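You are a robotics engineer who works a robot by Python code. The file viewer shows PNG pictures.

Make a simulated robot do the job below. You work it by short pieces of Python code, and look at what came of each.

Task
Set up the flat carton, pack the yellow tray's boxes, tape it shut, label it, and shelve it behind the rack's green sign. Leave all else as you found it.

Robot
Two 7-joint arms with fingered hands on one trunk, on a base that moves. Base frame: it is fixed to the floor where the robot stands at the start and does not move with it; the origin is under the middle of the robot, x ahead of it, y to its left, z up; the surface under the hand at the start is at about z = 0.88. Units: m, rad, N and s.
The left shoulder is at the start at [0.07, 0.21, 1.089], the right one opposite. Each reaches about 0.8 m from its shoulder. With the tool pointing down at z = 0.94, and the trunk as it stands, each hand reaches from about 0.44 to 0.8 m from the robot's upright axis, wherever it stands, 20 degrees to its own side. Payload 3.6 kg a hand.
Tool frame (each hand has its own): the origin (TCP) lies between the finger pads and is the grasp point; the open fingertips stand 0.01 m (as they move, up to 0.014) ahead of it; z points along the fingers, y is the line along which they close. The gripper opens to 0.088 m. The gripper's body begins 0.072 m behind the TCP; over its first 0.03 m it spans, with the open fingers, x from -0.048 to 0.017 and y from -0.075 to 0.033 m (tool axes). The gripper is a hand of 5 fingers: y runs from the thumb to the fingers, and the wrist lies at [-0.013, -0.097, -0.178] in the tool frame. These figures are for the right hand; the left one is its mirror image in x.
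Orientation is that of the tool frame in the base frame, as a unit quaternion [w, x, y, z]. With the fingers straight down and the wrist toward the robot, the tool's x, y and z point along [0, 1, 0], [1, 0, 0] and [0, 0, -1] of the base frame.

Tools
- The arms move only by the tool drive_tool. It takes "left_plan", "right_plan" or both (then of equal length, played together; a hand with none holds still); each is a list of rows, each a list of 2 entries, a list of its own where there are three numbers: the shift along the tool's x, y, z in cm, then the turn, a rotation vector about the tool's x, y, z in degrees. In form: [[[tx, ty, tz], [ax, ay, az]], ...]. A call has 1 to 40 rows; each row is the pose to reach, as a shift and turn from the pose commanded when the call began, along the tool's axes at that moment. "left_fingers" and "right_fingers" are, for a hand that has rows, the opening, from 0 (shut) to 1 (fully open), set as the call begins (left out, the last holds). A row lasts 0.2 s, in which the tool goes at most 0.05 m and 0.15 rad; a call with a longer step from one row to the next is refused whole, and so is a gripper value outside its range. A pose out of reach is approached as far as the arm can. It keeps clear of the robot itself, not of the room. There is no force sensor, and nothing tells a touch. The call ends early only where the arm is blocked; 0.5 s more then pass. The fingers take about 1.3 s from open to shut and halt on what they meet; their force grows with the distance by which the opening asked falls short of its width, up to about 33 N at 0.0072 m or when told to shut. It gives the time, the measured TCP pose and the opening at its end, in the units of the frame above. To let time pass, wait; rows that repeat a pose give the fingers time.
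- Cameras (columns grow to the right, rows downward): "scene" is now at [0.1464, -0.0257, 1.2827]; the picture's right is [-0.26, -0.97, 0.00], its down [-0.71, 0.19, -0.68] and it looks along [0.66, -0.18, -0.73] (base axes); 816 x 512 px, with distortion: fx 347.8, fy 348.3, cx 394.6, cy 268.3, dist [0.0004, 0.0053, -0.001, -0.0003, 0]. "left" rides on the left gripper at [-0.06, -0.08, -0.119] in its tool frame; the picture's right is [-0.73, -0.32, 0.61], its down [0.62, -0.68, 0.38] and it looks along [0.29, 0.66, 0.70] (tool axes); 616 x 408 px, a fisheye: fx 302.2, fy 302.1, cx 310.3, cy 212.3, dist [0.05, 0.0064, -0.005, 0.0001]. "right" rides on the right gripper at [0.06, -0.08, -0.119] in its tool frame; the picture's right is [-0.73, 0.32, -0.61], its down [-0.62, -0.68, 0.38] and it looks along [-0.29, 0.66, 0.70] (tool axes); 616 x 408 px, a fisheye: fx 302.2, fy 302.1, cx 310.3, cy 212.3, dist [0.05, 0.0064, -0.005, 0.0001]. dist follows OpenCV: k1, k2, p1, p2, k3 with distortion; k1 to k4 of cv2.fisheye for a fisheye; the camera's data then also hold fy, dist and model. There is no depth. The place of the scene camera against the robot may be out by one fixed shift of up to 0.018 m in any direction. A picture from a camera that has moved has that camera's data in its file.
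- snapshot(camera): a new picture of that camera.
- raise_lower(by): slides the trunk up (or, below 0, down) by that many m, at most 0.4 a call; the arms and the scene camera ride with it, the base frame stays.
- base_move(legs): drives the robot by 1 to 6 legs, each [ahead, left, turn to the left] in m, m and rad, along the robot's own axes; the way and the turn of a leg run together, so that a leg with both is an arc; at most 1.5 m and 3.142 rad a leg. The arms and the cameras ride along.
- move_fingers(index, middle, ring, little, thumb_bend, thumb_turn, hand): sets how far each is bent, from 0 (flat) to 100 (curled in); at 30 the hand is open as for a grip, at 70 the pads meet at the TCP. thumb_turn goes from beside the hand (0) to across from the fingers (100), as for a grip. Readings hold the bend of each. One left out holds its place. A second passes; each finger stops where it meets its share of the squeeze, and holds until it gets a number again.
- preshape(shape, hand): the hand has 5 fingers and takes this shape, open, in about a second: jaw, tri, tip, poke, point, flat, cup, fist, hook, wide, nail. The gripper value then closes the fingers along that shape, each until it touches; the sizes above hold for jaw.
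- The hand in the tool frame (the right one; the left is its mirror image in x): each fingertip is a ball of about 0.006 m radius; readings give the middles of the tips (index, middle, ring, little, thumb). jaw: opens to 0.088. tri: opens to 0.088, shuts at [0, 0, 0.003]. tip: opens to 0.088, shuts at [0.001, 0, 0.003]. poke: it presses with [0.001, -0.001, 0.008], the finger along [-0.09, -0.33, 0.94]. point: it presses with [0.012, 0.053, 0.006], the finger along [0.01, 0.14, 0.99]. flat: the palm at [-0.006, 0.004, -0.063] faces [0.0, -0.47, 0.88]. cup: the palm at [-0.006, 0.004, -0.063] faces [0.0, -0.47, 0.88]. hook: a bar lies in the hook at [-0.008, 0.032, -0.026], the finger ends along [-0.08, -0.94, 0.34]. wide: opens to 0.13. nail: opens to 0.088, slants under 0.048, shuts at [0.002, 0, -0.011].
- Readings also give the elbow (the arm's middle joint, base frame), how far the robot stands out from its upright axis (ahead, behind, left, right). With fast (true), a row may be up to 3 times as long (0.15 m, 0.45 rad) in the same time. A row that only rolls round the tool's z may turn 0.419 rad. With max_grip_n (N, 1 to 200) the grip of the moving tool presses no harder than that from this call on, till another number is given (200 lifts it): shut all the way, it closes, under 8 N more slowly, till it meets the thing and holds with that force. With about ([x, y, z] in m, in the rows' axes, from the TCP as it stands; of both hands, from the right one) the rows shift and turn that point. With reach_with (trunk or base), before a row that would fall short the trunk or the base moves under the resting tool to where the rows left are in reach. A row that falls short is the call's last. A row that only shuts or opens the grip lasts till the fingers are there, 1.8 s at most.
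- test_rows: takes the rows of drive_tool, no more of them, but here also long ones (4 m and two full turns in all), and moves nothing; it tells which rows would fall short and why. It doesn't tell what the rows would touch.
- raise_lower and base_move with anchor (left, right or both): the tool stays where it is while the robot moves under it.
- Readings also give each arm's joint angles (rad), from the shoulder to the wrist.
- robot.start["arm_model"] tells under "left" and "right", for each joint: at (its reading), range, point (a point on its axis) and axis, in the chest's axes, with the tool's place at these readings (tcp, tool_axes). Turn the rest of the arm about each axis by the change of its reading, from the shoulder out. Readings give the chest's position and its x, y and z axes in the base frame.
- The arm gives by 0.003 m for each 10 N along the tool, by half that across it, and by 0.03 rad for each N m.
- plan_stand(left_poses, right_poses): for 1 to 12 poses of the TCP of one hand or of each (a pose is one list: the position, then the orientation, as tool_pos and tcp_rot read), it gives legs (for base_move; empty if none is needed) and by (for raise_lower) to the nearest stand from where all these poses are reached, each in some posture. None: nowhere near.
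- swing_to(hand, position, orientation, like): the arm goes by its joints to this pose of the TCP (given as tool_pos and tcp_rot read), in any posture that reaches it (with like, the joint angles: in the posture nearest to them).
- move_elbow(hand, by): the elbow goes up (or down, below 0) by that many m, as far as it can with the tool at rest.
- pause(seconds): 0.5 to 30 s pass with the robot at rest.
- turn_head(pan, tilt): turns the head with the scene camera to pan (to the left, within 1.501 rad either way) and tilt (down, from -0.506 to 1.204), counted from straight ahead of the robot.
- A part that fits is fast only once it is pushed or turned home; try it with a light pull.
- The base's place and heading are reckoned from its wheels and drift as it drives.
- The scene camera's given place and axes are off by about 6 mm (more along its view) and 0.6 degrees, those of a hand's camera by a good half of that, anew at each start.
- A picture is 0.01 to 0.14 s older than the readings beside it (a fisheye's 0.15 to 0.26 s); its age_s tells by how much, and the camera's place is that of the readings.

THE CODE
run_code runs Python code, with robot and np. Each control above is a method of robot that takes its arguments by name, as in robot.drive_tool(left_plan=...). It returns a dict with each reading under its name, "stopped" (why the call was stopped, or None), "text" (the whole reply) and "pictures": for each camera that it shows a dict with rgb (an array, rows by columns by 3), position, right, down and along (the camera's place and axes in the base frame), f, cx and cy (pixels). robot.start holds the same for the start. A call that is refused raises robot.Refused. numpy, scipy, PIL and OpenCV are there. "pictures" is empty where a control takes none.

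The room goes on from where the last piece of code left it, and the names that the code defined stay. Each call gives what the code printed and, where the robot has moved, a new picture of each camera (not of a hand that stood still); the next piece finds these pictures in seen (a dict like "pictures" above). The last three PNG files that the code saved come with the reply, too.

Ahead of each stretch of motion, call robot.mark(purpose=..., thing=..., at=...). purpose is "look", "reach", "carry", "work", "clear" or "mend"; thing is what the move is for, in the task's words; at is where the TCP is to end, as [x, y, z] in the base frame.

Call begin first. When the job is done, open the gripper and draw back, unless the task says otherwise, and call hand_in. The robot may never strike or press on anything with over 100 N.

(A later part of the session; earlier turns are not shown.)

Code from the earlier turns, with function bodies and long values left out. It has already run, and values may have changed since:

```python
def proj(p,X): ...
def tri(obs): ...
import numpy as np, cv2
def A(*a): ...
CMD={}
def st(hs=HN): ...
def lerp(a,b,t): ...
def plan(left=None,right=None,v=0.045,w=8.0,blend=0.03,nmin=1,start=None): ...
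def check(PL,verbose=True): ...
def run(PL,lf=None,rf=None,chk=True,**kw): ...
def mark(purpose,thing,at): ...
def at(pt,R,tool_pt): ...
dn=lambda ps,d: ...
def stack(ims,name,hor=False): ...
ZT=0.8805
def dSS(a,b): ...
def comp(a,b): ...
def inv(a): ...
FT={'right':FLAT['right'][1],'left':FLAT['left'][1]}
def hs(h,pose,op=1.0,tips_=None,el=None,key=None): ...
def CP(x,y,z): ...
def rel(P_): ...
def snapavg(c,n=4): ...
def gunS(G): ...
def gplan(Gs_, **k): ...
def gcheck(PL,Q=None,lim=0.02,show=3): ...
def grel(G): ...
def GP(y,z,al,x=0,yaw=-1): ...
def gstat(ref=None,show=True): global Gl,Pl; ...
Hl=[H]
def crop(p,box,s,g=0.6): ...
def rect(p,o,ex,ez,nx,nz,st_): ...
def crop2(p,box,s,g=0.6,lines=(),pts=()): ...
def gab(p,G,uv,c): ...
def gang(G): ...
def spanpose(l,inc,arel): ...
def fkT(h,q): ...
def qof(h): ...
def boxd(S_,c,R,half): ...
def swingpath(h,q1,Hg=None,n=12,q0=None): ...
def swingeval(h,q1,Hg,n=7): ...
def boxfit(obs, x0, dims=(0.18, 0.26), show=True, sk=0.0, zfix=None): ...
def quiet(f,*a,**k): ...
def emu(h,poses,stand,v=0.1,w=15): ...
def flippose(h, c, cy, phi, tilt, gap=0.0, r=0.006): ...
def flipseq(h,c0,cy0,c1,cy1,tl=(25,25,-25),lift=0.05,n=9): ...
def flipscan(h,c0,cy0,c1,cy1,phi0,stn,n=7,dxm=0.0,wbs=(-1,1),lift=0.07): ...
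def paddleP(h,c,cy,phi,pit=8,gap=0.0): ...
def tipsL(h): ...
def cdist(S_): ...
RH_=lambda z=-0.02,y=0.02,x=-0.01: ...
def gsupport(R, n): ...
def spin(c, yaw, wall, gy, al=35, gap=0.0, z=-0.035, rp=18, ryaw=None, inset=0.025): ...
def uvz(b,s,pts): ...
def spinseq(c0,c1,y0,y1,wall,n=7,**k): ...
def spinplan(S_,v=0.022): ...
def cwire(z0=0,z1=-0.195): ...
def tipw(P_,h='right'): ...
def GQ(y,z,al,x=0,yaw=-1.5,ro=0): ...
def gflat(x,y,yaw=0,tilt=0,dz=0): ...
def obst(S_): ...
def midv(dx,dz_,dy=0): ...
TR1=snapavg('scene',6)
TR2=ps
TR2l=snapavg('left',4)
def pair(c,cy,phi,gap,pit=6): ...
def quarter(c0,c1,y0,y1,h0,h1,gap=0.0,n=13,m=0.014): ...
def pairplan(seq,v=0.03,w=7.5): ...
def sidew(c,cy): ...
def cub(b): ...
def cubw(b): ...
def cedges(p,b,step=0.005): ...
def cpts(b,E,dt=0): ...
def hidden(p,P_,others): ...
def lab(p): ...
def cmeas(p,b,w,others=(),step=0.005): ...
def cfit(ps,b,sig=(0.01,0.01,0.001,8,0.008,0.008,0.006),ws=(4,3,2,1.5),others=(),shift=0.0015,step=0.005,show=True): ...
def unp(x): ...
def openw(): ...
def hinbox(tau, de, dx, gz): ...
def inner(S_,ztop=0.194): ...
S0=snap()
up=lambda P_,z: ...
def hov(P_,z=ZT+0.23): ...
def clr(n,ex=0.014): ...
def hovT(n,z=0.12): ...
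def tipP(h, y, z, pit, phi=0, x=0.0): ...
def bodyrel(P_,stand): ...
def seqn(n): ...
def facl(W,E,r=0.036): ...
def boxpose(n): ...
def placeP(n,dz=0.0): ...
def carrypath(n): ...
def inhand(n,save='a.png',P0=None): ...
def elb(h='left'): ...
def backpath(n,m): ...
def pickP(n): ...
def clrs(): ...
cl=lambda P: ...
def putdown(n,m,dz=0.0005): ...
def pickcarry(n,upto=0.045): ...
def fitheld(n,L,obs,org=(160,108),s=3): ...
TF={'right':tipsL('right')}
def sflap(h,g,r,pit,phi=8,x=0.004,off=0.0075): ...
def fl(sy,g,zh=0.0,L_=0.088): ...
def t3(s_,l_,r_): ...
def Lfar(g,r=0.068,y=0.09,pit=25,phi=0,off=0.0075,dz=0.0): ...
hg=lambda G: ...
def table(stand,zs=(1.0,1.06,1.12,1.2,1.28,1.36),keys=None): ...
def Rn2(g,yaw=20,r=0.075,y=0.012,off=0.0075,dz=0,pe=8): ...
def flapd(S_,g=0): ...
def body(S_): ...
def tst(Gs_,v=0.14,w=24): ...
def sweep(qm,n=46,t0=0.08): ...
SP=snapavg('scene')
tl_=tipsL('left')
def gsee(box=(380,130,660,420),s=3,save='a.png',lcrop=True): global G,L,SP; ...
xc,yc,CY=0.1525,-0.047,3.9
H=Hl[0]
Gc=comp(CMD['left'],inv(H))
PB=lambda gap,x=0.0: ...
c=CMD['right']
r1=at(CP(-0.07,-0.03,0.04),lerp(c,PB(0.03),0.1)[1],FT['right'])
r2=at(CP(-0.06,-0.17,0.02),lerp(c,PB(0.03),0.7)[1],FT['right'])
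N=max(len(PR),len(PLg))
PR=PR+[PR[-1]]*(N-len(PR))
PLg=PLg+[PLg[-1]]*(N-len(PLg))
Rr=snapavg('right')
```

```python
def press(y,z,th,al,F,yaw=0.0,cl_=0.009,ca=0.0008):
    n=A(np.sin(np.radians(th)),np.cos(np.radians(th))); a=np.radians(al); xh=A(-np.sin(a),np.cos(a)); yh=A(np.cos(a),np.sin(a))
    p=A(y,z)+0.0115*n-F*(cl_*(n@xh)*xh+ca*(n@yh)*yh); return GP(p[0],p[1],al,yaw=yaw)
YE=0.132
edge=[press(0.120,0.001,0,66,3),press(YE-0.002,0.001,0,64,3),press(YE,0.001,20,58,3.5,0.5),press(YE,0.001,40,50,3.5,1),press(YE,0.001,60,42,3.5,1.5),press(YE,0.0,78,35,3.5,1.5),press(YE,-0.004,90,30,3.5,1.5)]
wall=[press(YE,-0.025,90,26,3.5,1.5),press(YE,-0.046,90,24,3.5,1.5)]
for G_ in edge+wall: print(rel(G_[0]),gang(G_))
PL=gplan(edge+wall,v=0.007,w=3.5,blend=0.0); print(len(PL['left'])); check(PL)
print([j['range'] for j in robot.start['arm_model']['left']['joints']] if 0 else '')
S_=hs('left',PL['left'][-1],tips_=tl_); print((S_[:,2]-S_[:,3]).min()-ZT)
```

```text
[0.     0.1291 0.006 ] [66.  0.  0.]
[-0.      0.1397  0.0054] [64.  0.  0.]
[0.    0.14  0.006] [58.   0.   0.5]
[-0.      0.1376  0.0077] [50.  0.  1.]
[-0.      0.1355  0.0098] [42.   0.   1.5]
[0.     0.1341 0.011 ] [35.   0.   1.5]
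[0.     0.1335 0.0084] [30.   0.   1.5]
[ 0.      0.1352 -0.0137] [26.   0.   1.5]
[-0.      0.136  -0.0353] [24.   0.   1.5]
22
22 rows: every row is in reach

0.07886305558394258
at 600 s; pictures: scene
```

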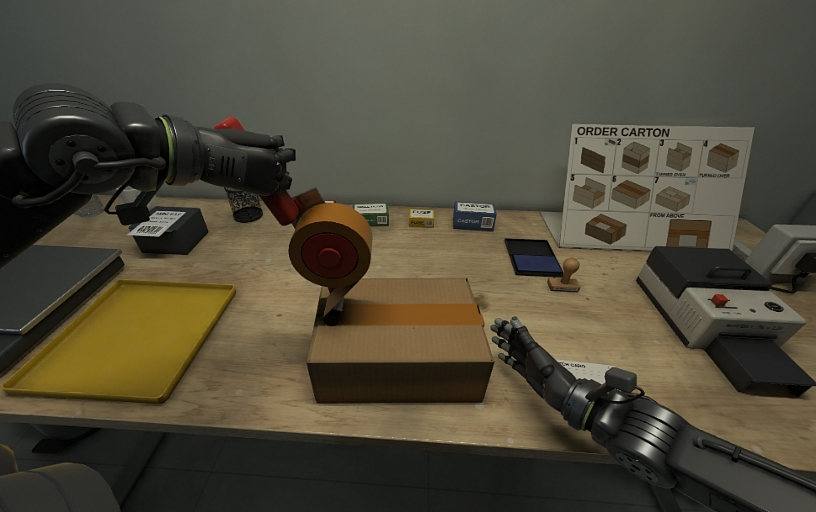

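```python
arc=lambda th,r,al,yw: GP(YE+r*np.sin(np.radians(th)),0.0005+r*np.cos(np.radians(th)),al,yaw=yw)
edge=[GP(0.125,0.006,66,yaw=0),GP(0.136,0.006,63,yaw=0),arc(50,0.0085,54,0.5),arc(72,0.009,45,1),arc(95,0.008,36,1.5),GP(0.1375,-0.006,30,yaw=1.5)]
wall=[GP(0.135,-0.02,26,yaw=1.5),GP(0.135,-0.038,23,yaw=1.5)]
PL=gplan(edge+wall,v=0.006,w=3.5,blend=0.0); N=len(PL['left']); print(N)
PL['right']=[PB(0.016),PB(0.008)]+[PB(0.0055)]*(N-2)
mark('work','tape on the carton',PL['left'][-1][0]); run(PL); st(); gsee(box=(150,200,520,420),s=4,lcrop=False)
La=snapavg('left',4); stack([crop(La,(300,0,616,200),4,0.5)],'b.png')
```

```text
21
left p [0.1678 0.2869 1.0715] err mm [-2.4  7.2  8.1] deg [-5.6  0.8 -1.3] w 0.0 bend [73.0, 92.0, 88.0, 90.0, 71.0, 89.0] 
   q [2.473, 2.545, -2.129, 1.843, -0.487, 0.843, 0.553] elbow [-0.275  0.353  0.992]
right p [ 0.0832 -0.161   0.9745] err mm [-0.1 -5.4  0.8] deg [-0.7 -0.1 -1.3] w 0.0002 bend [0.0, 0.0, 0.0, 0.0, 32.0, 0.0] 
   q [1.133, 0.572, -1.648, 1.716, 0.89, 0.084, 1.957] elbow [-0.263 -0.496  1.073]
chest [-0.393  -0.037   1.1909] t 604.4
cmd [-0.     0.135 -0.038] [23.   0.   1.5] arm [-0.0086  0.1328 -0.0102] [17.5  1.3  0.1] seen [-0.0029  0.1274  0.0078] [12.4  0.6  1.3] score 147
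at 604 s; pictures: scene, right, left, a.png, b.png
```

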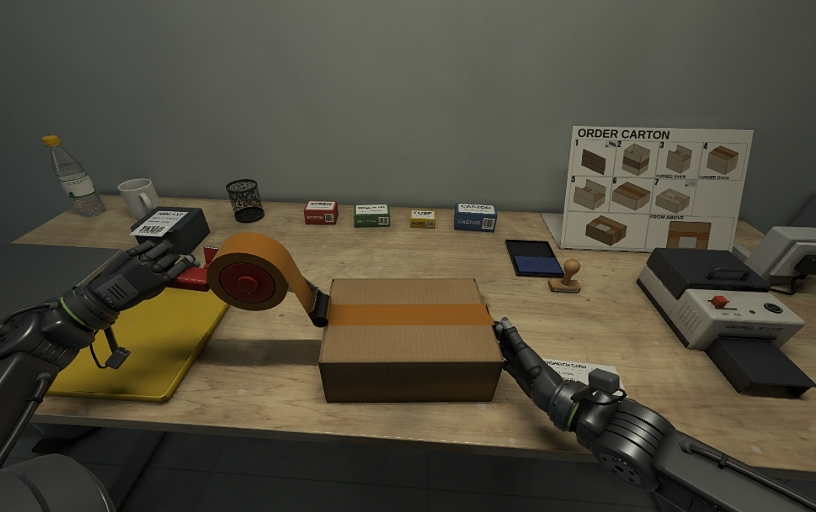

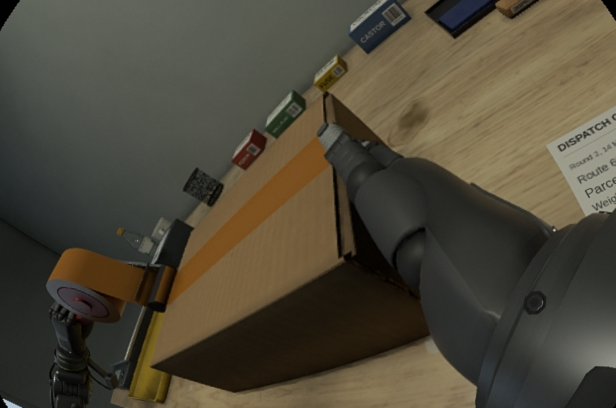

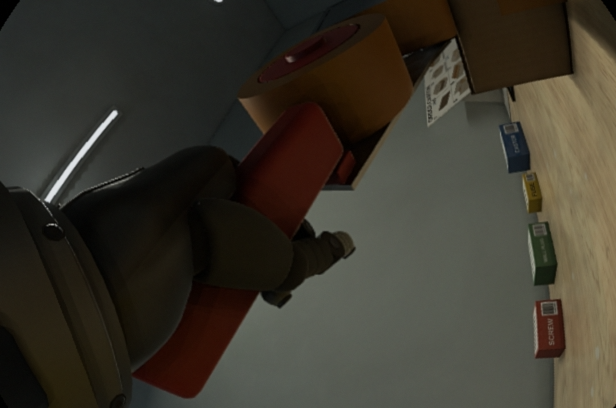

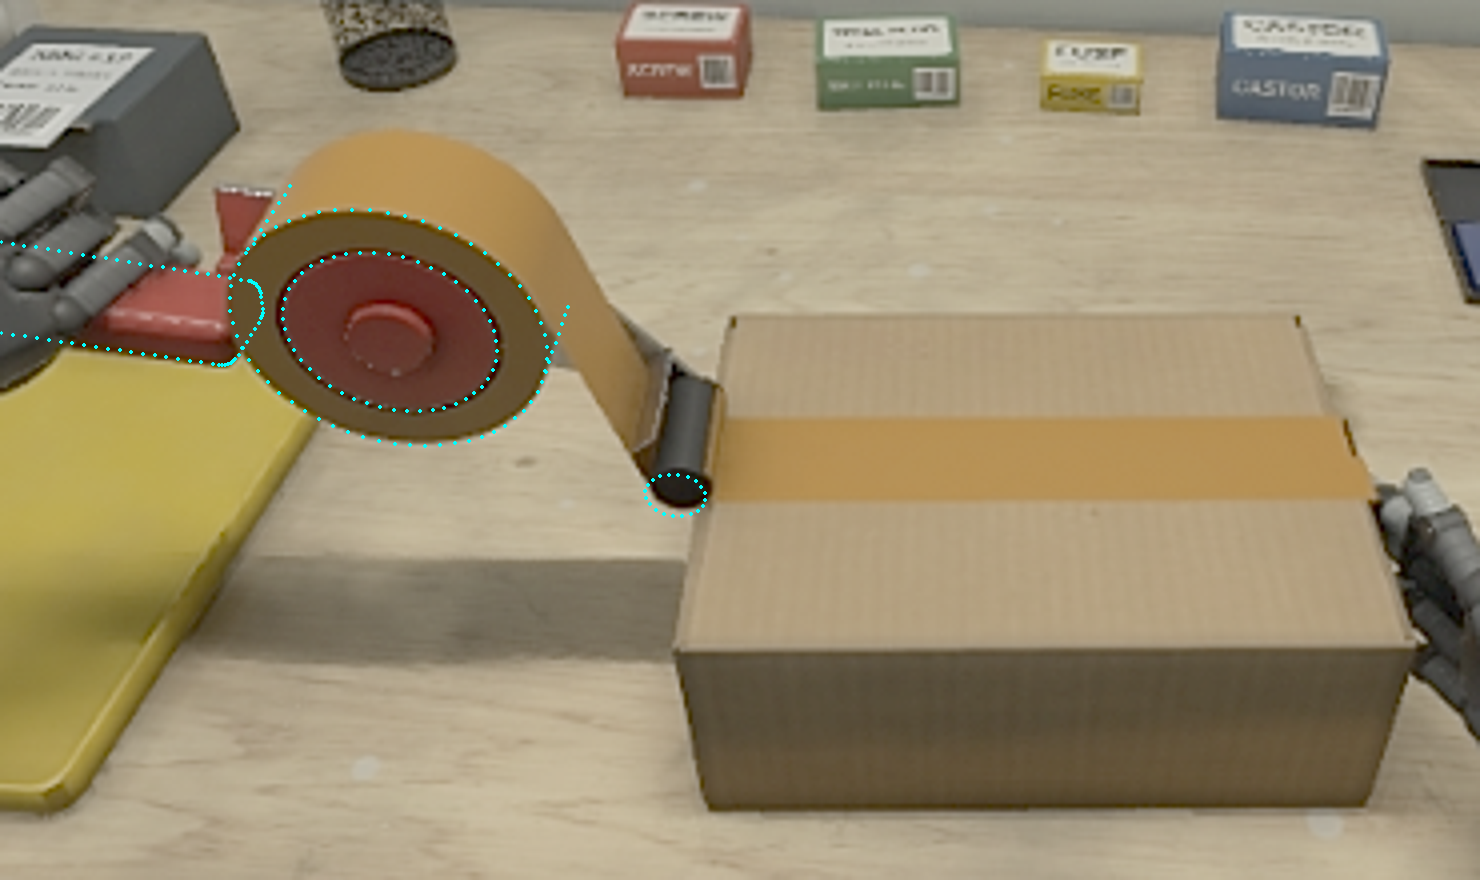

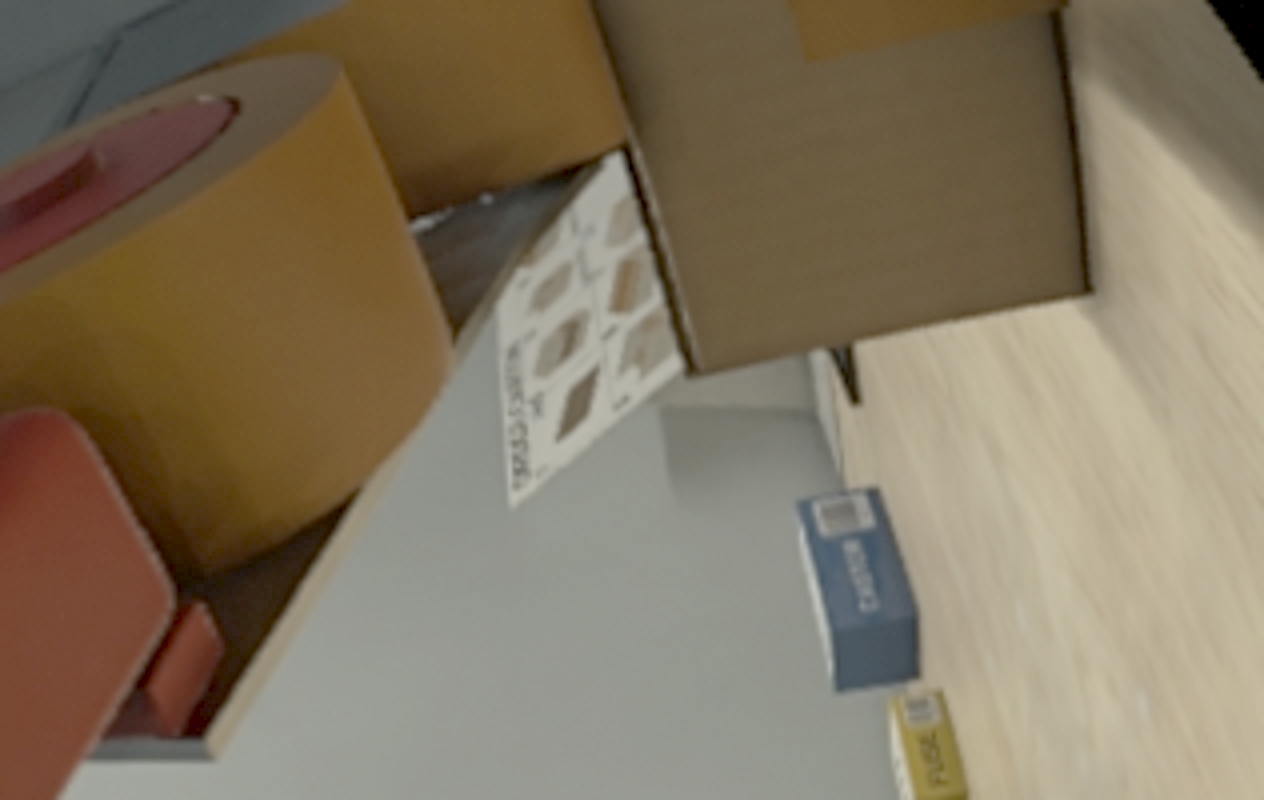

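```python
mark('mend','tape on the carton',hg(GP(0.14,-0.02,22))[0])
run(gplan([GP(0.137,-0.022,23,yaw=1.5),GP(0.143,-0.018,23,yaw=1.5)],v=0.005,blend=0.0)); st(); gsee(box=(150,200,520,420),s=4,lcrop=False)
La=snapavg('left',4); stack([crop(La,(300,0,616,200),4,0.5),crop2(SP,(290,250,530,420),3,0.6,cwire(0,-0.102))],'b.png',hor=True)
```

```text
left p [0.1719 0.2872 1.0831] err mm [ 2.3 -0.5 -0.3] deg [ 0.8 -0.1  0.1] w 0.0 bend [74.0, 92.0, 87.0, 89.0, 71.0, 89.0] 
   q [2.295, 2.449, -2.091, 1.874, -0.347, 0.759, 0.396] elbow [-0.284  0.378  1.035]
right p [ 0.0846 -0.159   0.9741] err mm [ 1.4 -3.5  0.4] deg [-0.2  0.1 -0.3] w 0.0806 bend [1.0, 3.0, 1.0, 0.0, 32.0, 0.0] 
   q [1.15, 0.564, -1.669, 1.716, 0.89, 0.099, 1.967] elbow [-0.255 -0.497  1.077]
chest [-0.3885 -0.0413  1.1915] t 606.4
cmd [-0.     0.143 -0.018] [23.   0.   1.5] arm [ 0.0028  0.1439 -0.021 ] [23.8 -0.2  1.6] seen [ 0.002   0.1494 -0.0283] [25.3  0.   1.4] score 144
at 606 s; pictures: scene, right, left, a.png, b.png
```

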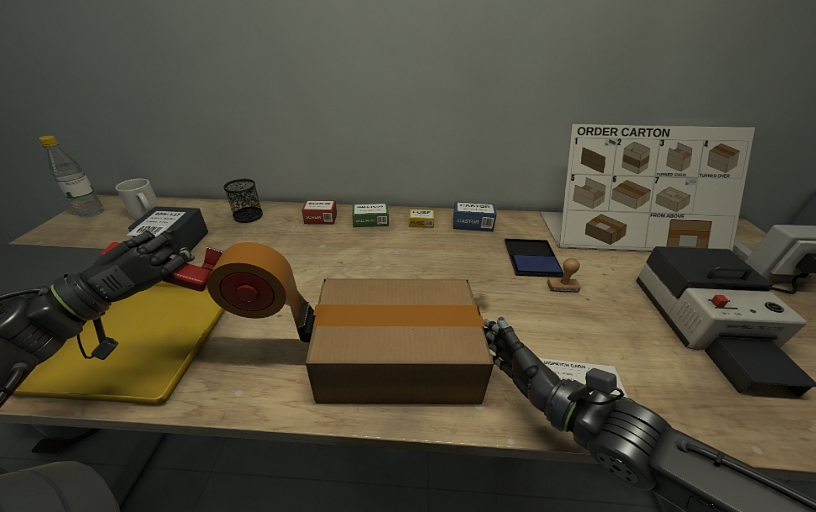

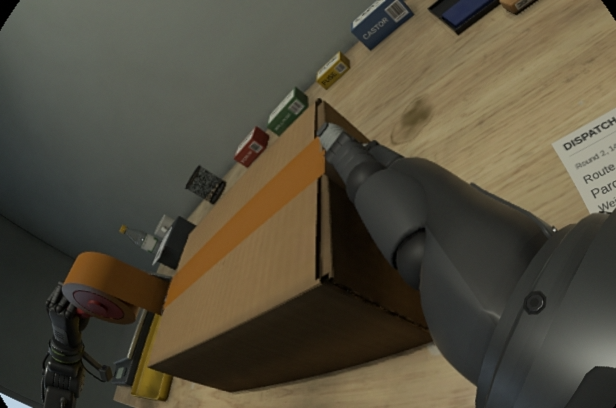

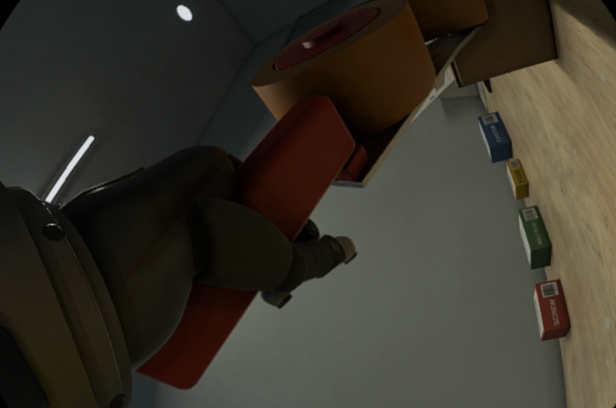

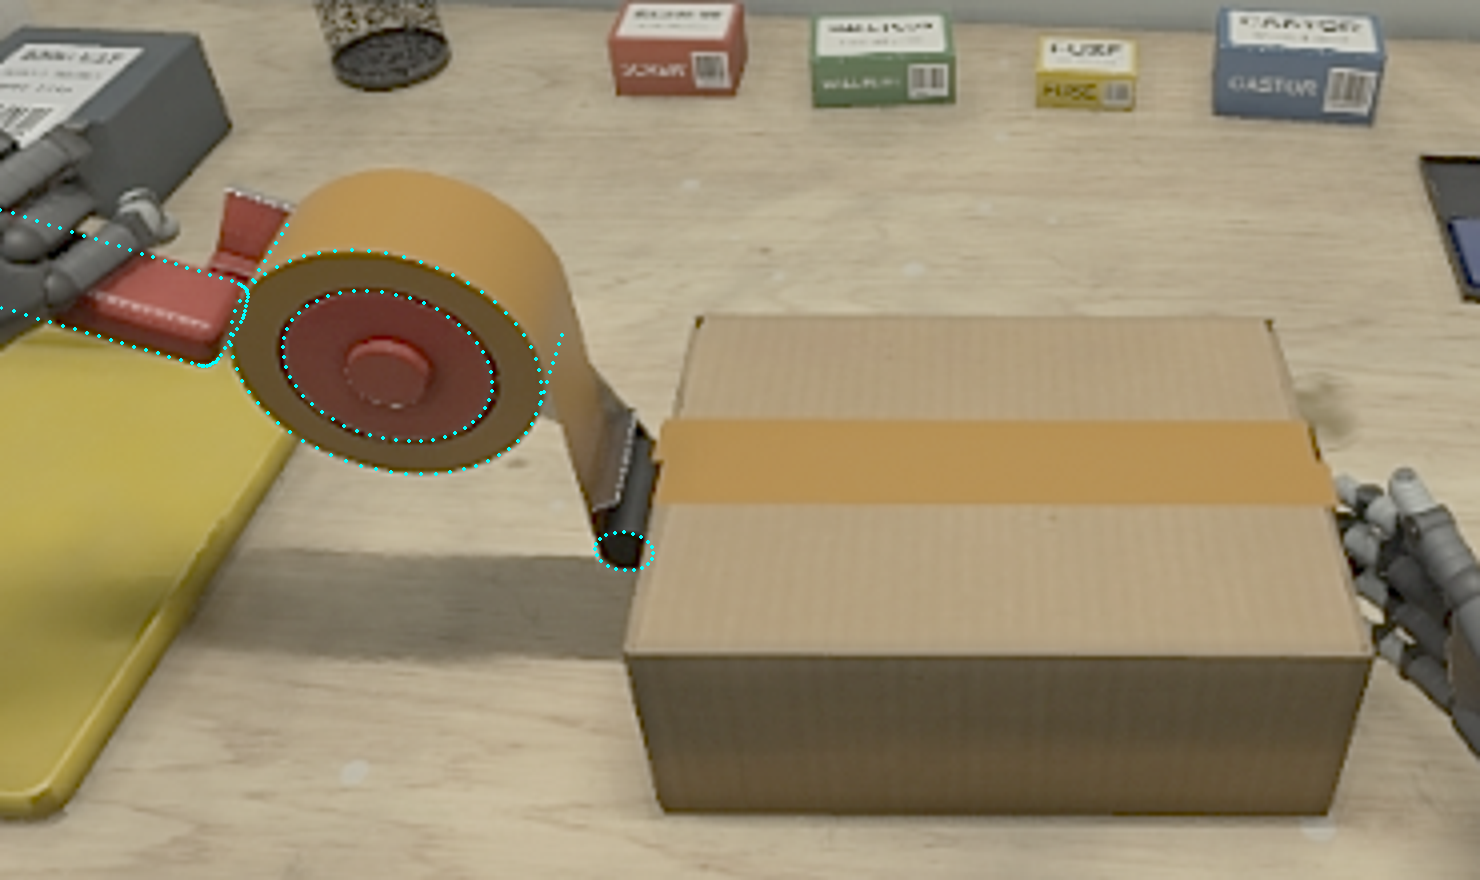

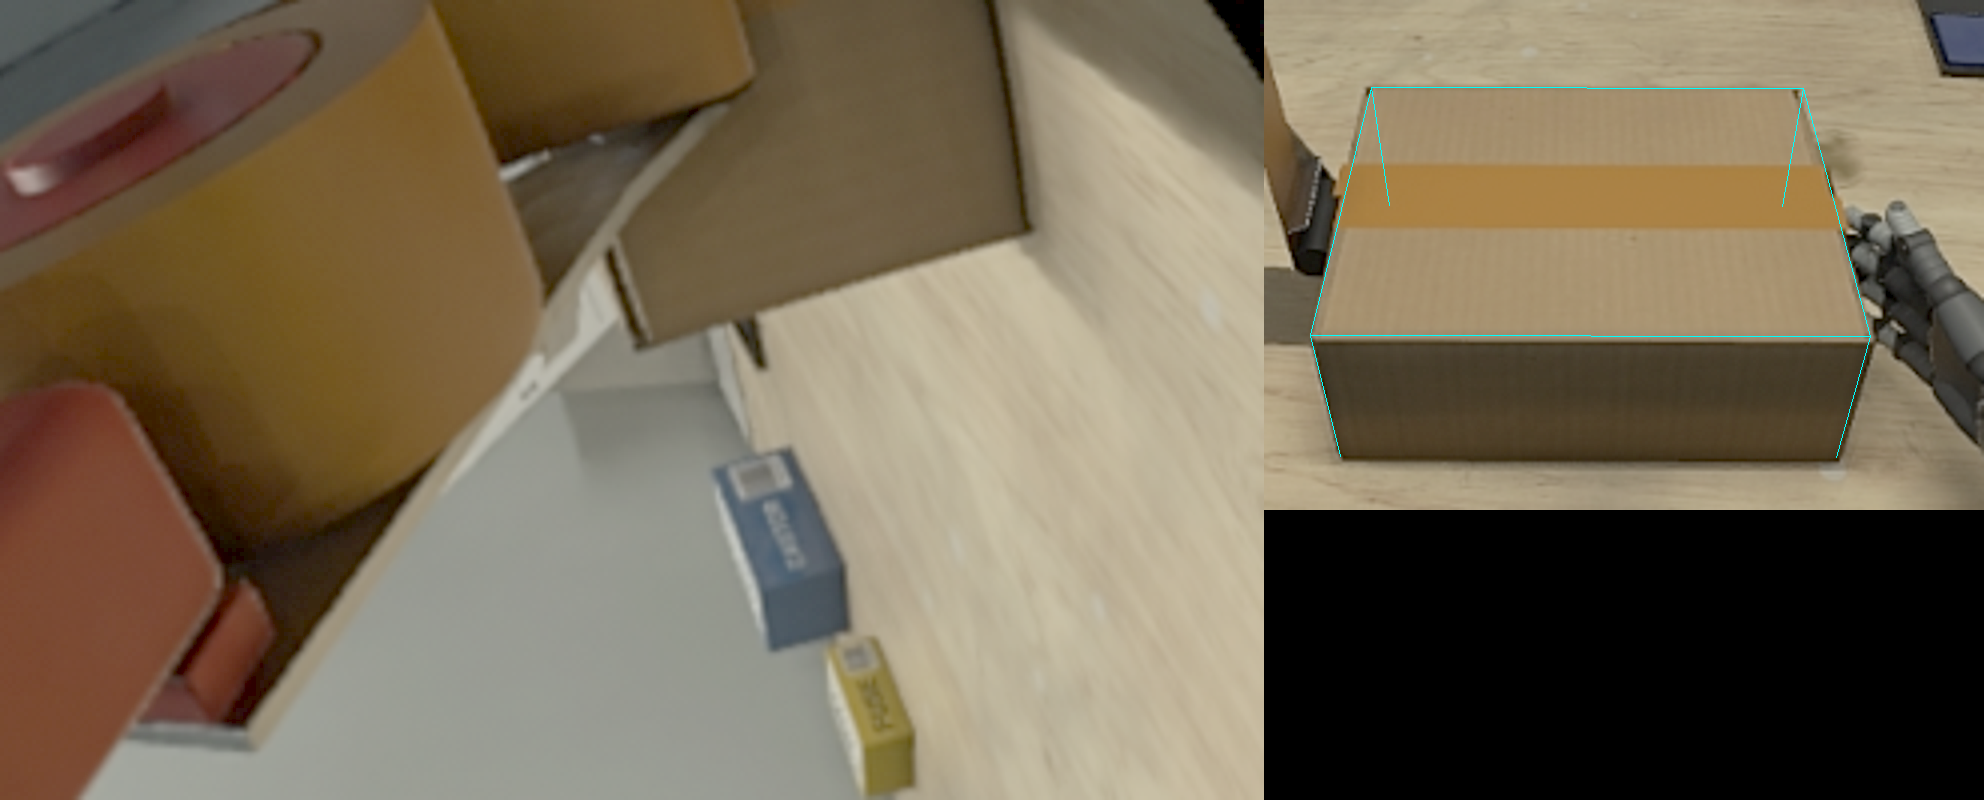

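```python
mark('work','tape on the carton',hg(GP(0.14,-0.04,22))[0])
run(gplan([GP(0.139,-0.026,22,yaw=1.5),GP(0.138,-0.04,21,yaw=1.5)],v=0.005,blend=0.0)); gsee(box=(150,200,520,420),s=4,lcrop=False,save=None)
run(gplan([GP(0.16,-0.035,22,yaw=1.5),GP(0.22,0.0,24,yaw=1.5)],v=0.03,blend=0.01)); st(); gsee(box=(100,200,520,420),s=4,lcrop=False)
La=snapavg('left',4); stack([crop(La,(300,0,616,200),4,0.5)],'b.png',hor=True)
```

```text
cmd [-0.     0.138 -0.04 ] [21.   0.   1.5] arm [ 0.0019  0.1401 -0.0417] [21.6  0.1  1.3] seen [ 0.0001  0.1478 -0.0529] [24.1  0.2  1.2] score 148
left p [0.1657 0.3628 1.1057] err mm [1.1 0.3 1. ] deg [ 0.  -0.3  0.3] w 0.0 bend [74.0, 92.0, 87.0, 89.0, 70.0, 90.0] 
   q [2.129, 2.36, -1.95, 1.653, -0.15, 0.946, 0.326] elbow [-0.281  0.4    1.08 ]
right p [ 0.0832 -0.1559  0.9736] err mm [-0.1 -0.4 -0.1] deg [-0.1  0.1 -0. ] w 0.0001 bend [0.0, 0.0, 0.0, 0.0, 32.0, 0.0] 
   q [1.162, 0.559, -1.689, 1.707, 0.888, 0.117, 1.977] elbow [-0.255 -0.494  1.079]
chest [-0.3888 -0.0406  1.1916] t 610.5
cmd [-0.    0.22  0.  ] [24.   0.   1.5] arm [0.003  0.2199 0.0009] [24.  -0.3  1.8] seen [ 0.0002  0.2262 -0.0088] [26.2 -0.7  1. ] score 149
at 611 s; pictures: scene, right, left, a.png, b.png
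```

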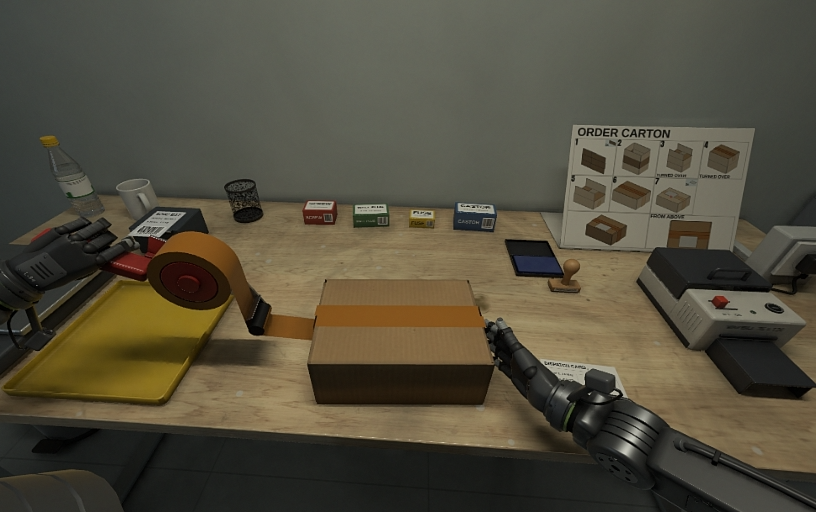

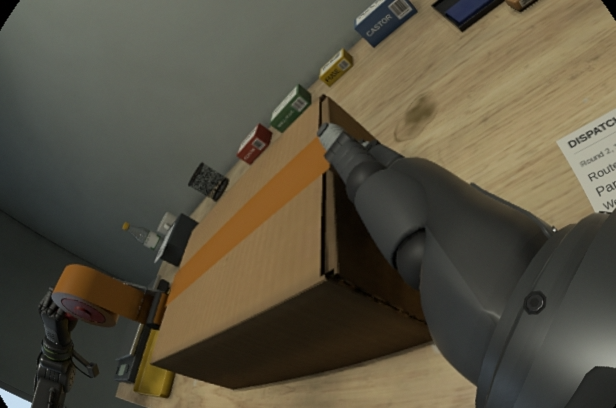

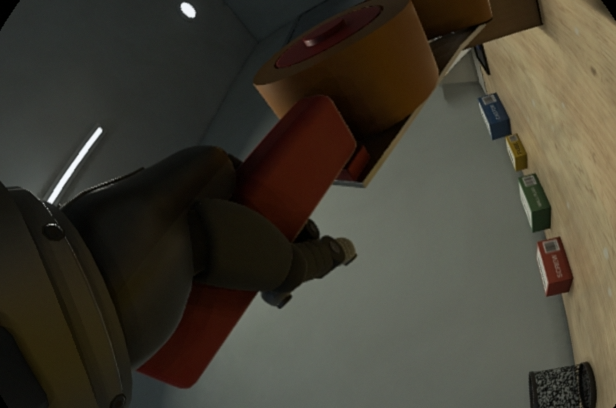

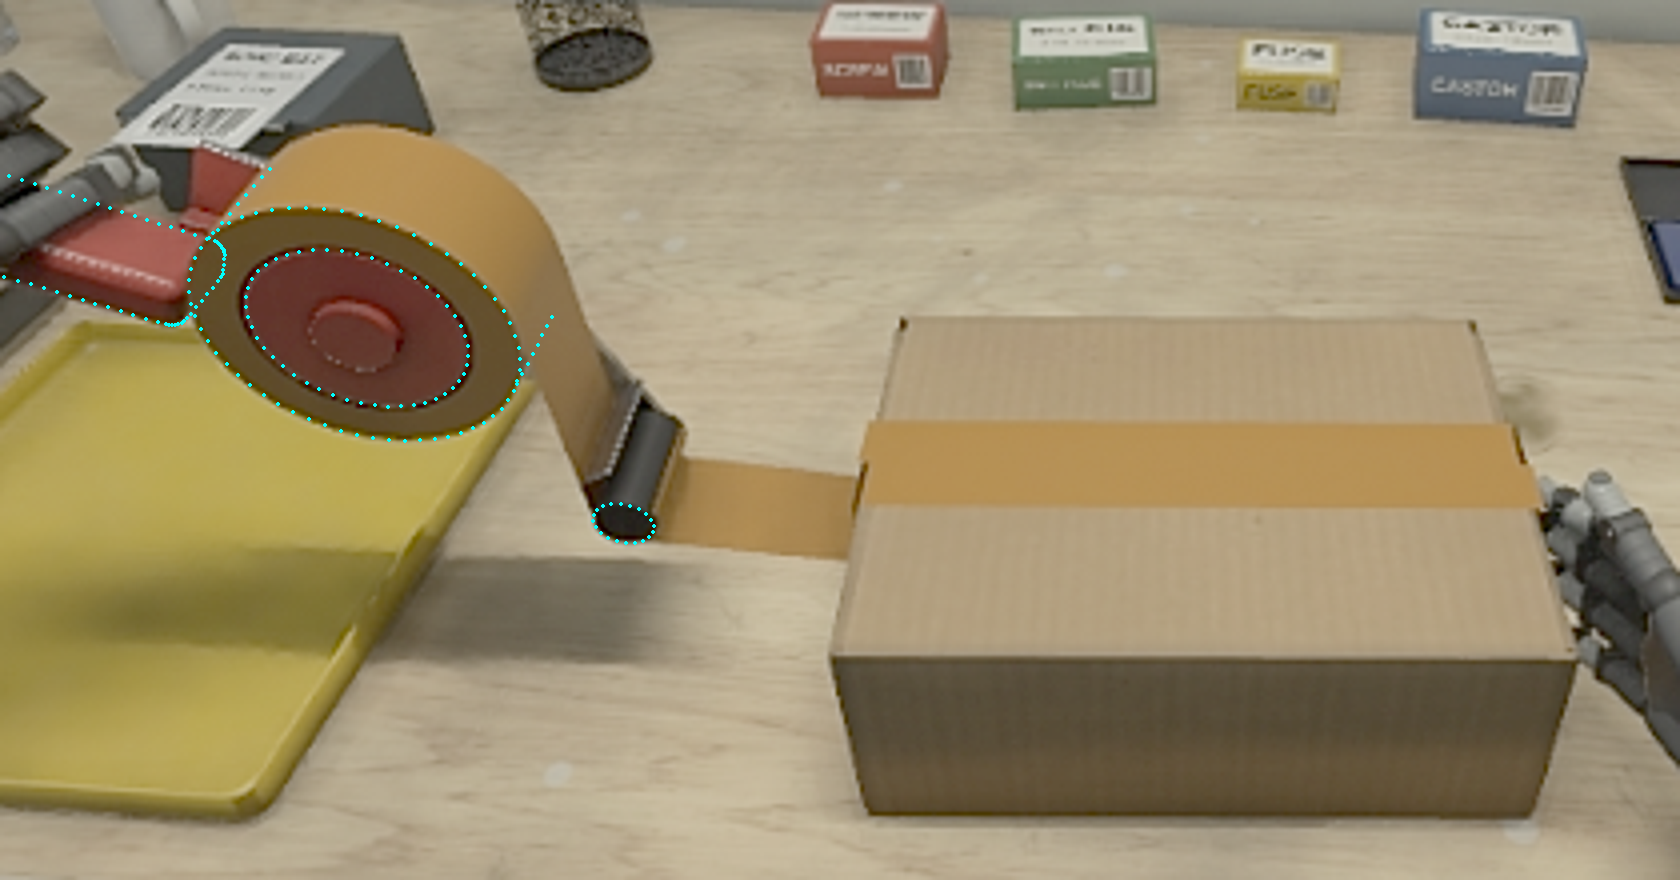

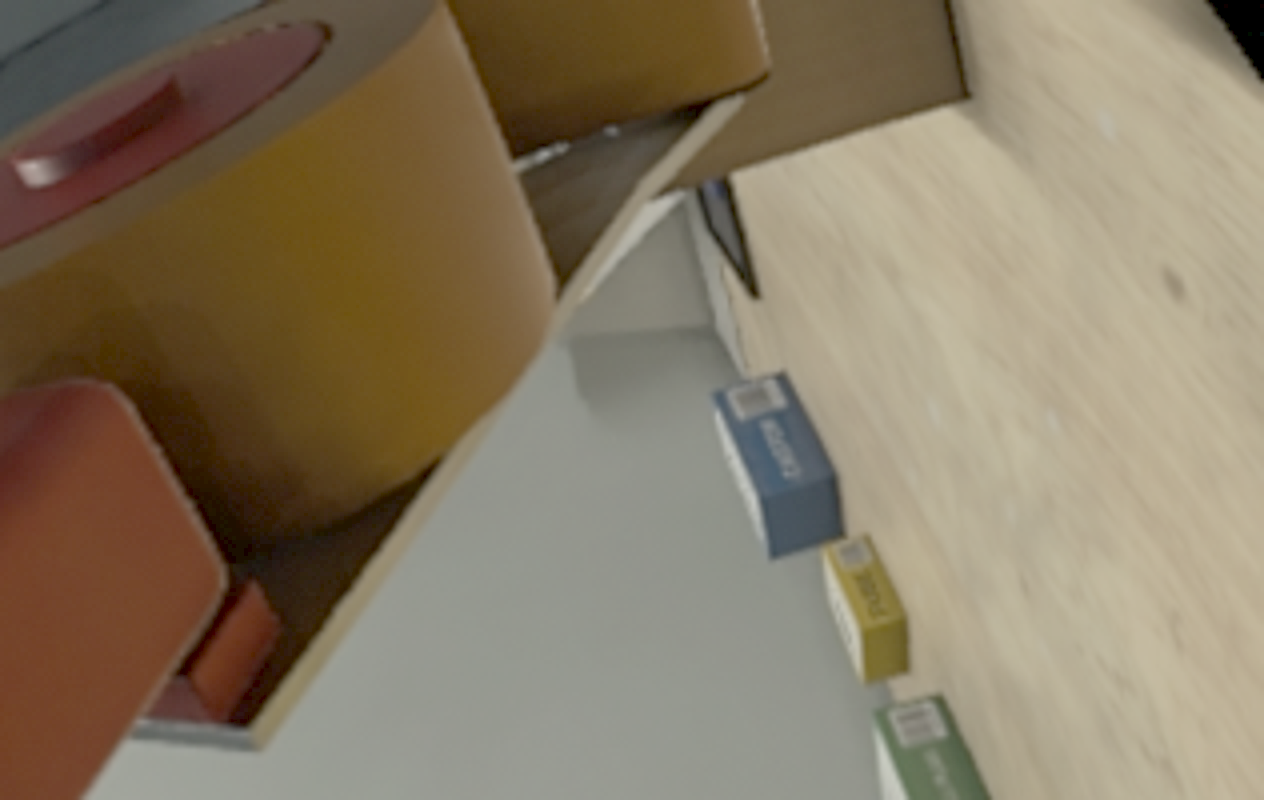

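```python
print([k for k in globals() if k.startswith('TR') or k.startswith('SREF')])
Pc=A(0.47,0.55,ZT+0.06)
ims=[]
for nm,p in (('TR2l',TR2l),('TR2',TR2),('TR1',TR1),('S0',S0),('SP',SP)):
    uv=proj(p,Pc[None])[0]; d=np.linalg.norm(np.array(p['position'])-Pc); r=int(0.12/d*330); s=max(int(320/r),2); box=(max(int(uv[0])-r,0),max(int(uv[1])-r,0),int(uv[0])+r,int(uv[1])+r); print(nm,box,s,np.round(p['position'],3))
    ims.append(crop(p,box,s,0.6))
stack(ims[:3],'a.png',hor=True); stack(ims[3:],'b.png',hor=True)
```

```text
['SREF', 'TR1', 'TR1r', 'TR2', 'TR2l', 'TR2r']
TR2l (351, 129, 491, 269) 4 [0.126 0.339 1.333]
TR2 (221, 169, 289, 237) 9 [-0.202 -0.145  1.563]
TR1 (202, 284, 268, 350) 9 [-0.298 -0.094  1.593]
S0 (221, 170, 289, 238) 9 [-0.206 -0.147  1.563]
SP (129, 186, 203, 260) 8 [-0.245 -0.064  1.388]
at 611 s; pictures: a.png, b.png
```

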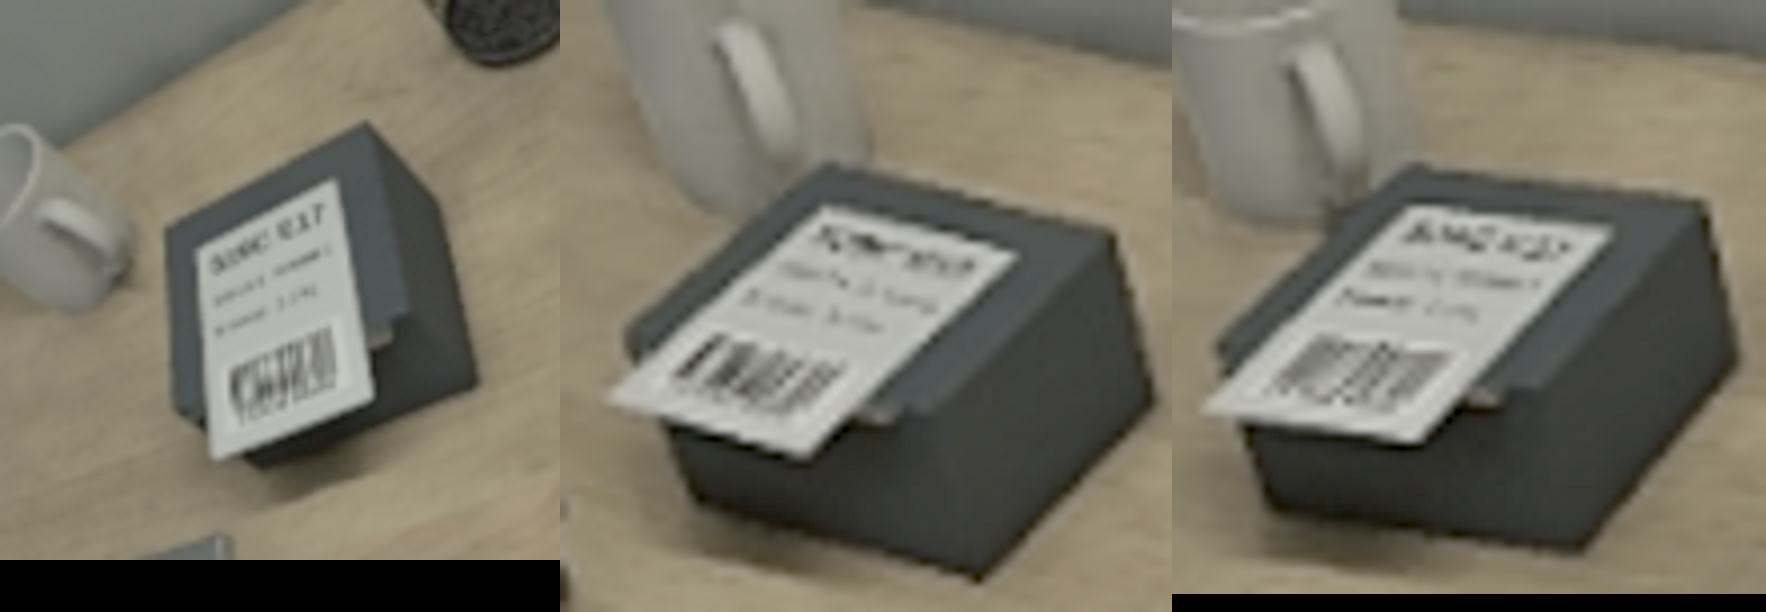

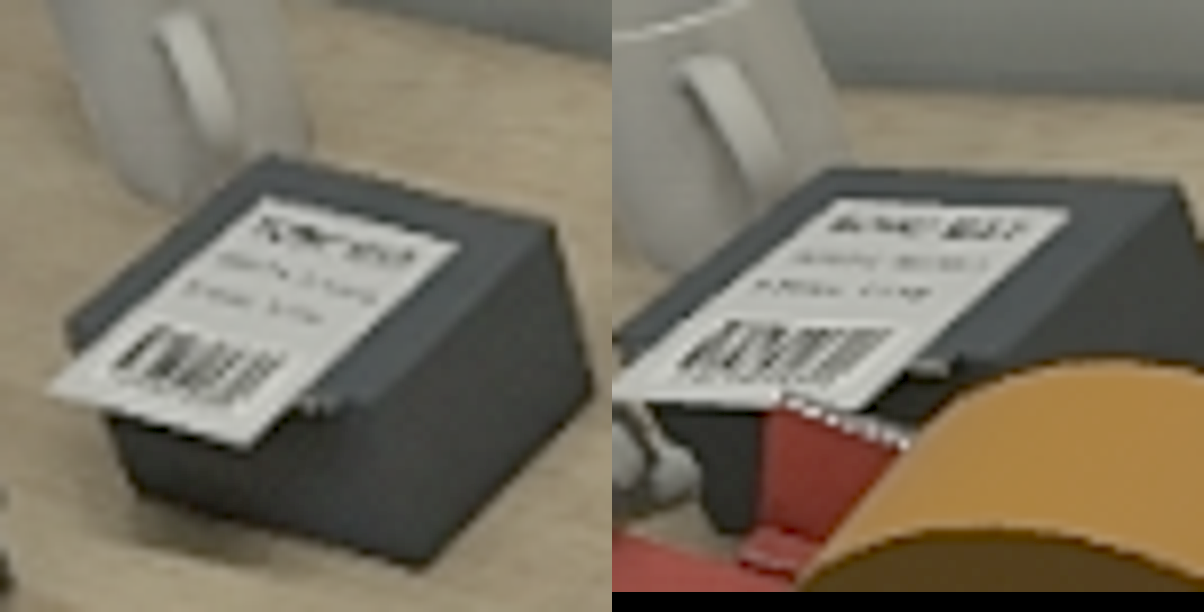

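```python
V={'l':(TR2l,(351,129),4,0),'2':(TR2,(221,169),9,560),'1':(TR1,(202,284),9,1172),'s':(SP,(129,186),8,612)}
def tr(**k):
    o=[(V[n[-1]][0],uvz(V[n[-1]][1],V[n[-1]][2],[(p[0]-V[n[-1]][3],p[1])])[0]) for n,p in k.items()]; P=tri(o); return np.round(P[0]-A(0,0,ZT),4),np.round(P[1],4)
print('NL',tr(l=(212,460),v2=(607,400),v1=(1202,408))); print('NR',tr(l=(374,399),v2=(805,458),v1=(1420,443),s=(862,409)))
print('FR',tr(l=(335,180),v2=(1019,256),v1=(1613,226),s=(1070,209))); print('FL',tr(l=(195,247),v2=(823,205),v1=(1410,205),s=(835,199)))
print('tFR',tr(l=(367,122),v2=(1113,232),v1=(1703,200))); print('tNR',tr(l=(408,313),v2=(925,415),v1=(1537,388))); print('bNR',tr(l=(479,383),v2=(978,580),v1=(1583,552))); print('tNL',tr(l=(174,408),v2=(626,338),v1=(1220,348)))
p=snapavg('scene',6); stack([crop(p,(560,118,760,256),8,0.7)],'a.png')
```

```text
NL (array([0.3849, 0.585 , 0.0753]), array([0.0009, 0.0022, 0.002 ]))
NR (array([0.3819, 0.5061, 0.0772]), array([0.0006, 0.0012, 0.002 , 0.0015]))
FR (array([0.4964, 0.5072, 0.0789]), array([0.0011, 0.0025, 0.0019, 0.0008]))
FL (array([0.4976, 0.5849, 0.0785]), array([0.0006, 0.0016, 0.0026, 0.0006]))
tFR (array([0.5227, 0.4883, 0.0752]), array([0.0009, 0.0022, 0.0023]))
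tNR (array([0.4161, 0.4878, 0.0741]), array([0.0006, 0.0016, 0.0016]))
bNR (array([0.4163, 0.4871, 0.0063]), array([0.0006, 0.0007, 0.0012]))
tNL (array([0.4224, 0.6087, 0.0682]), array([0.0007, 0.0007, 0.0013]))
at 611 s; pictures: a.png
```

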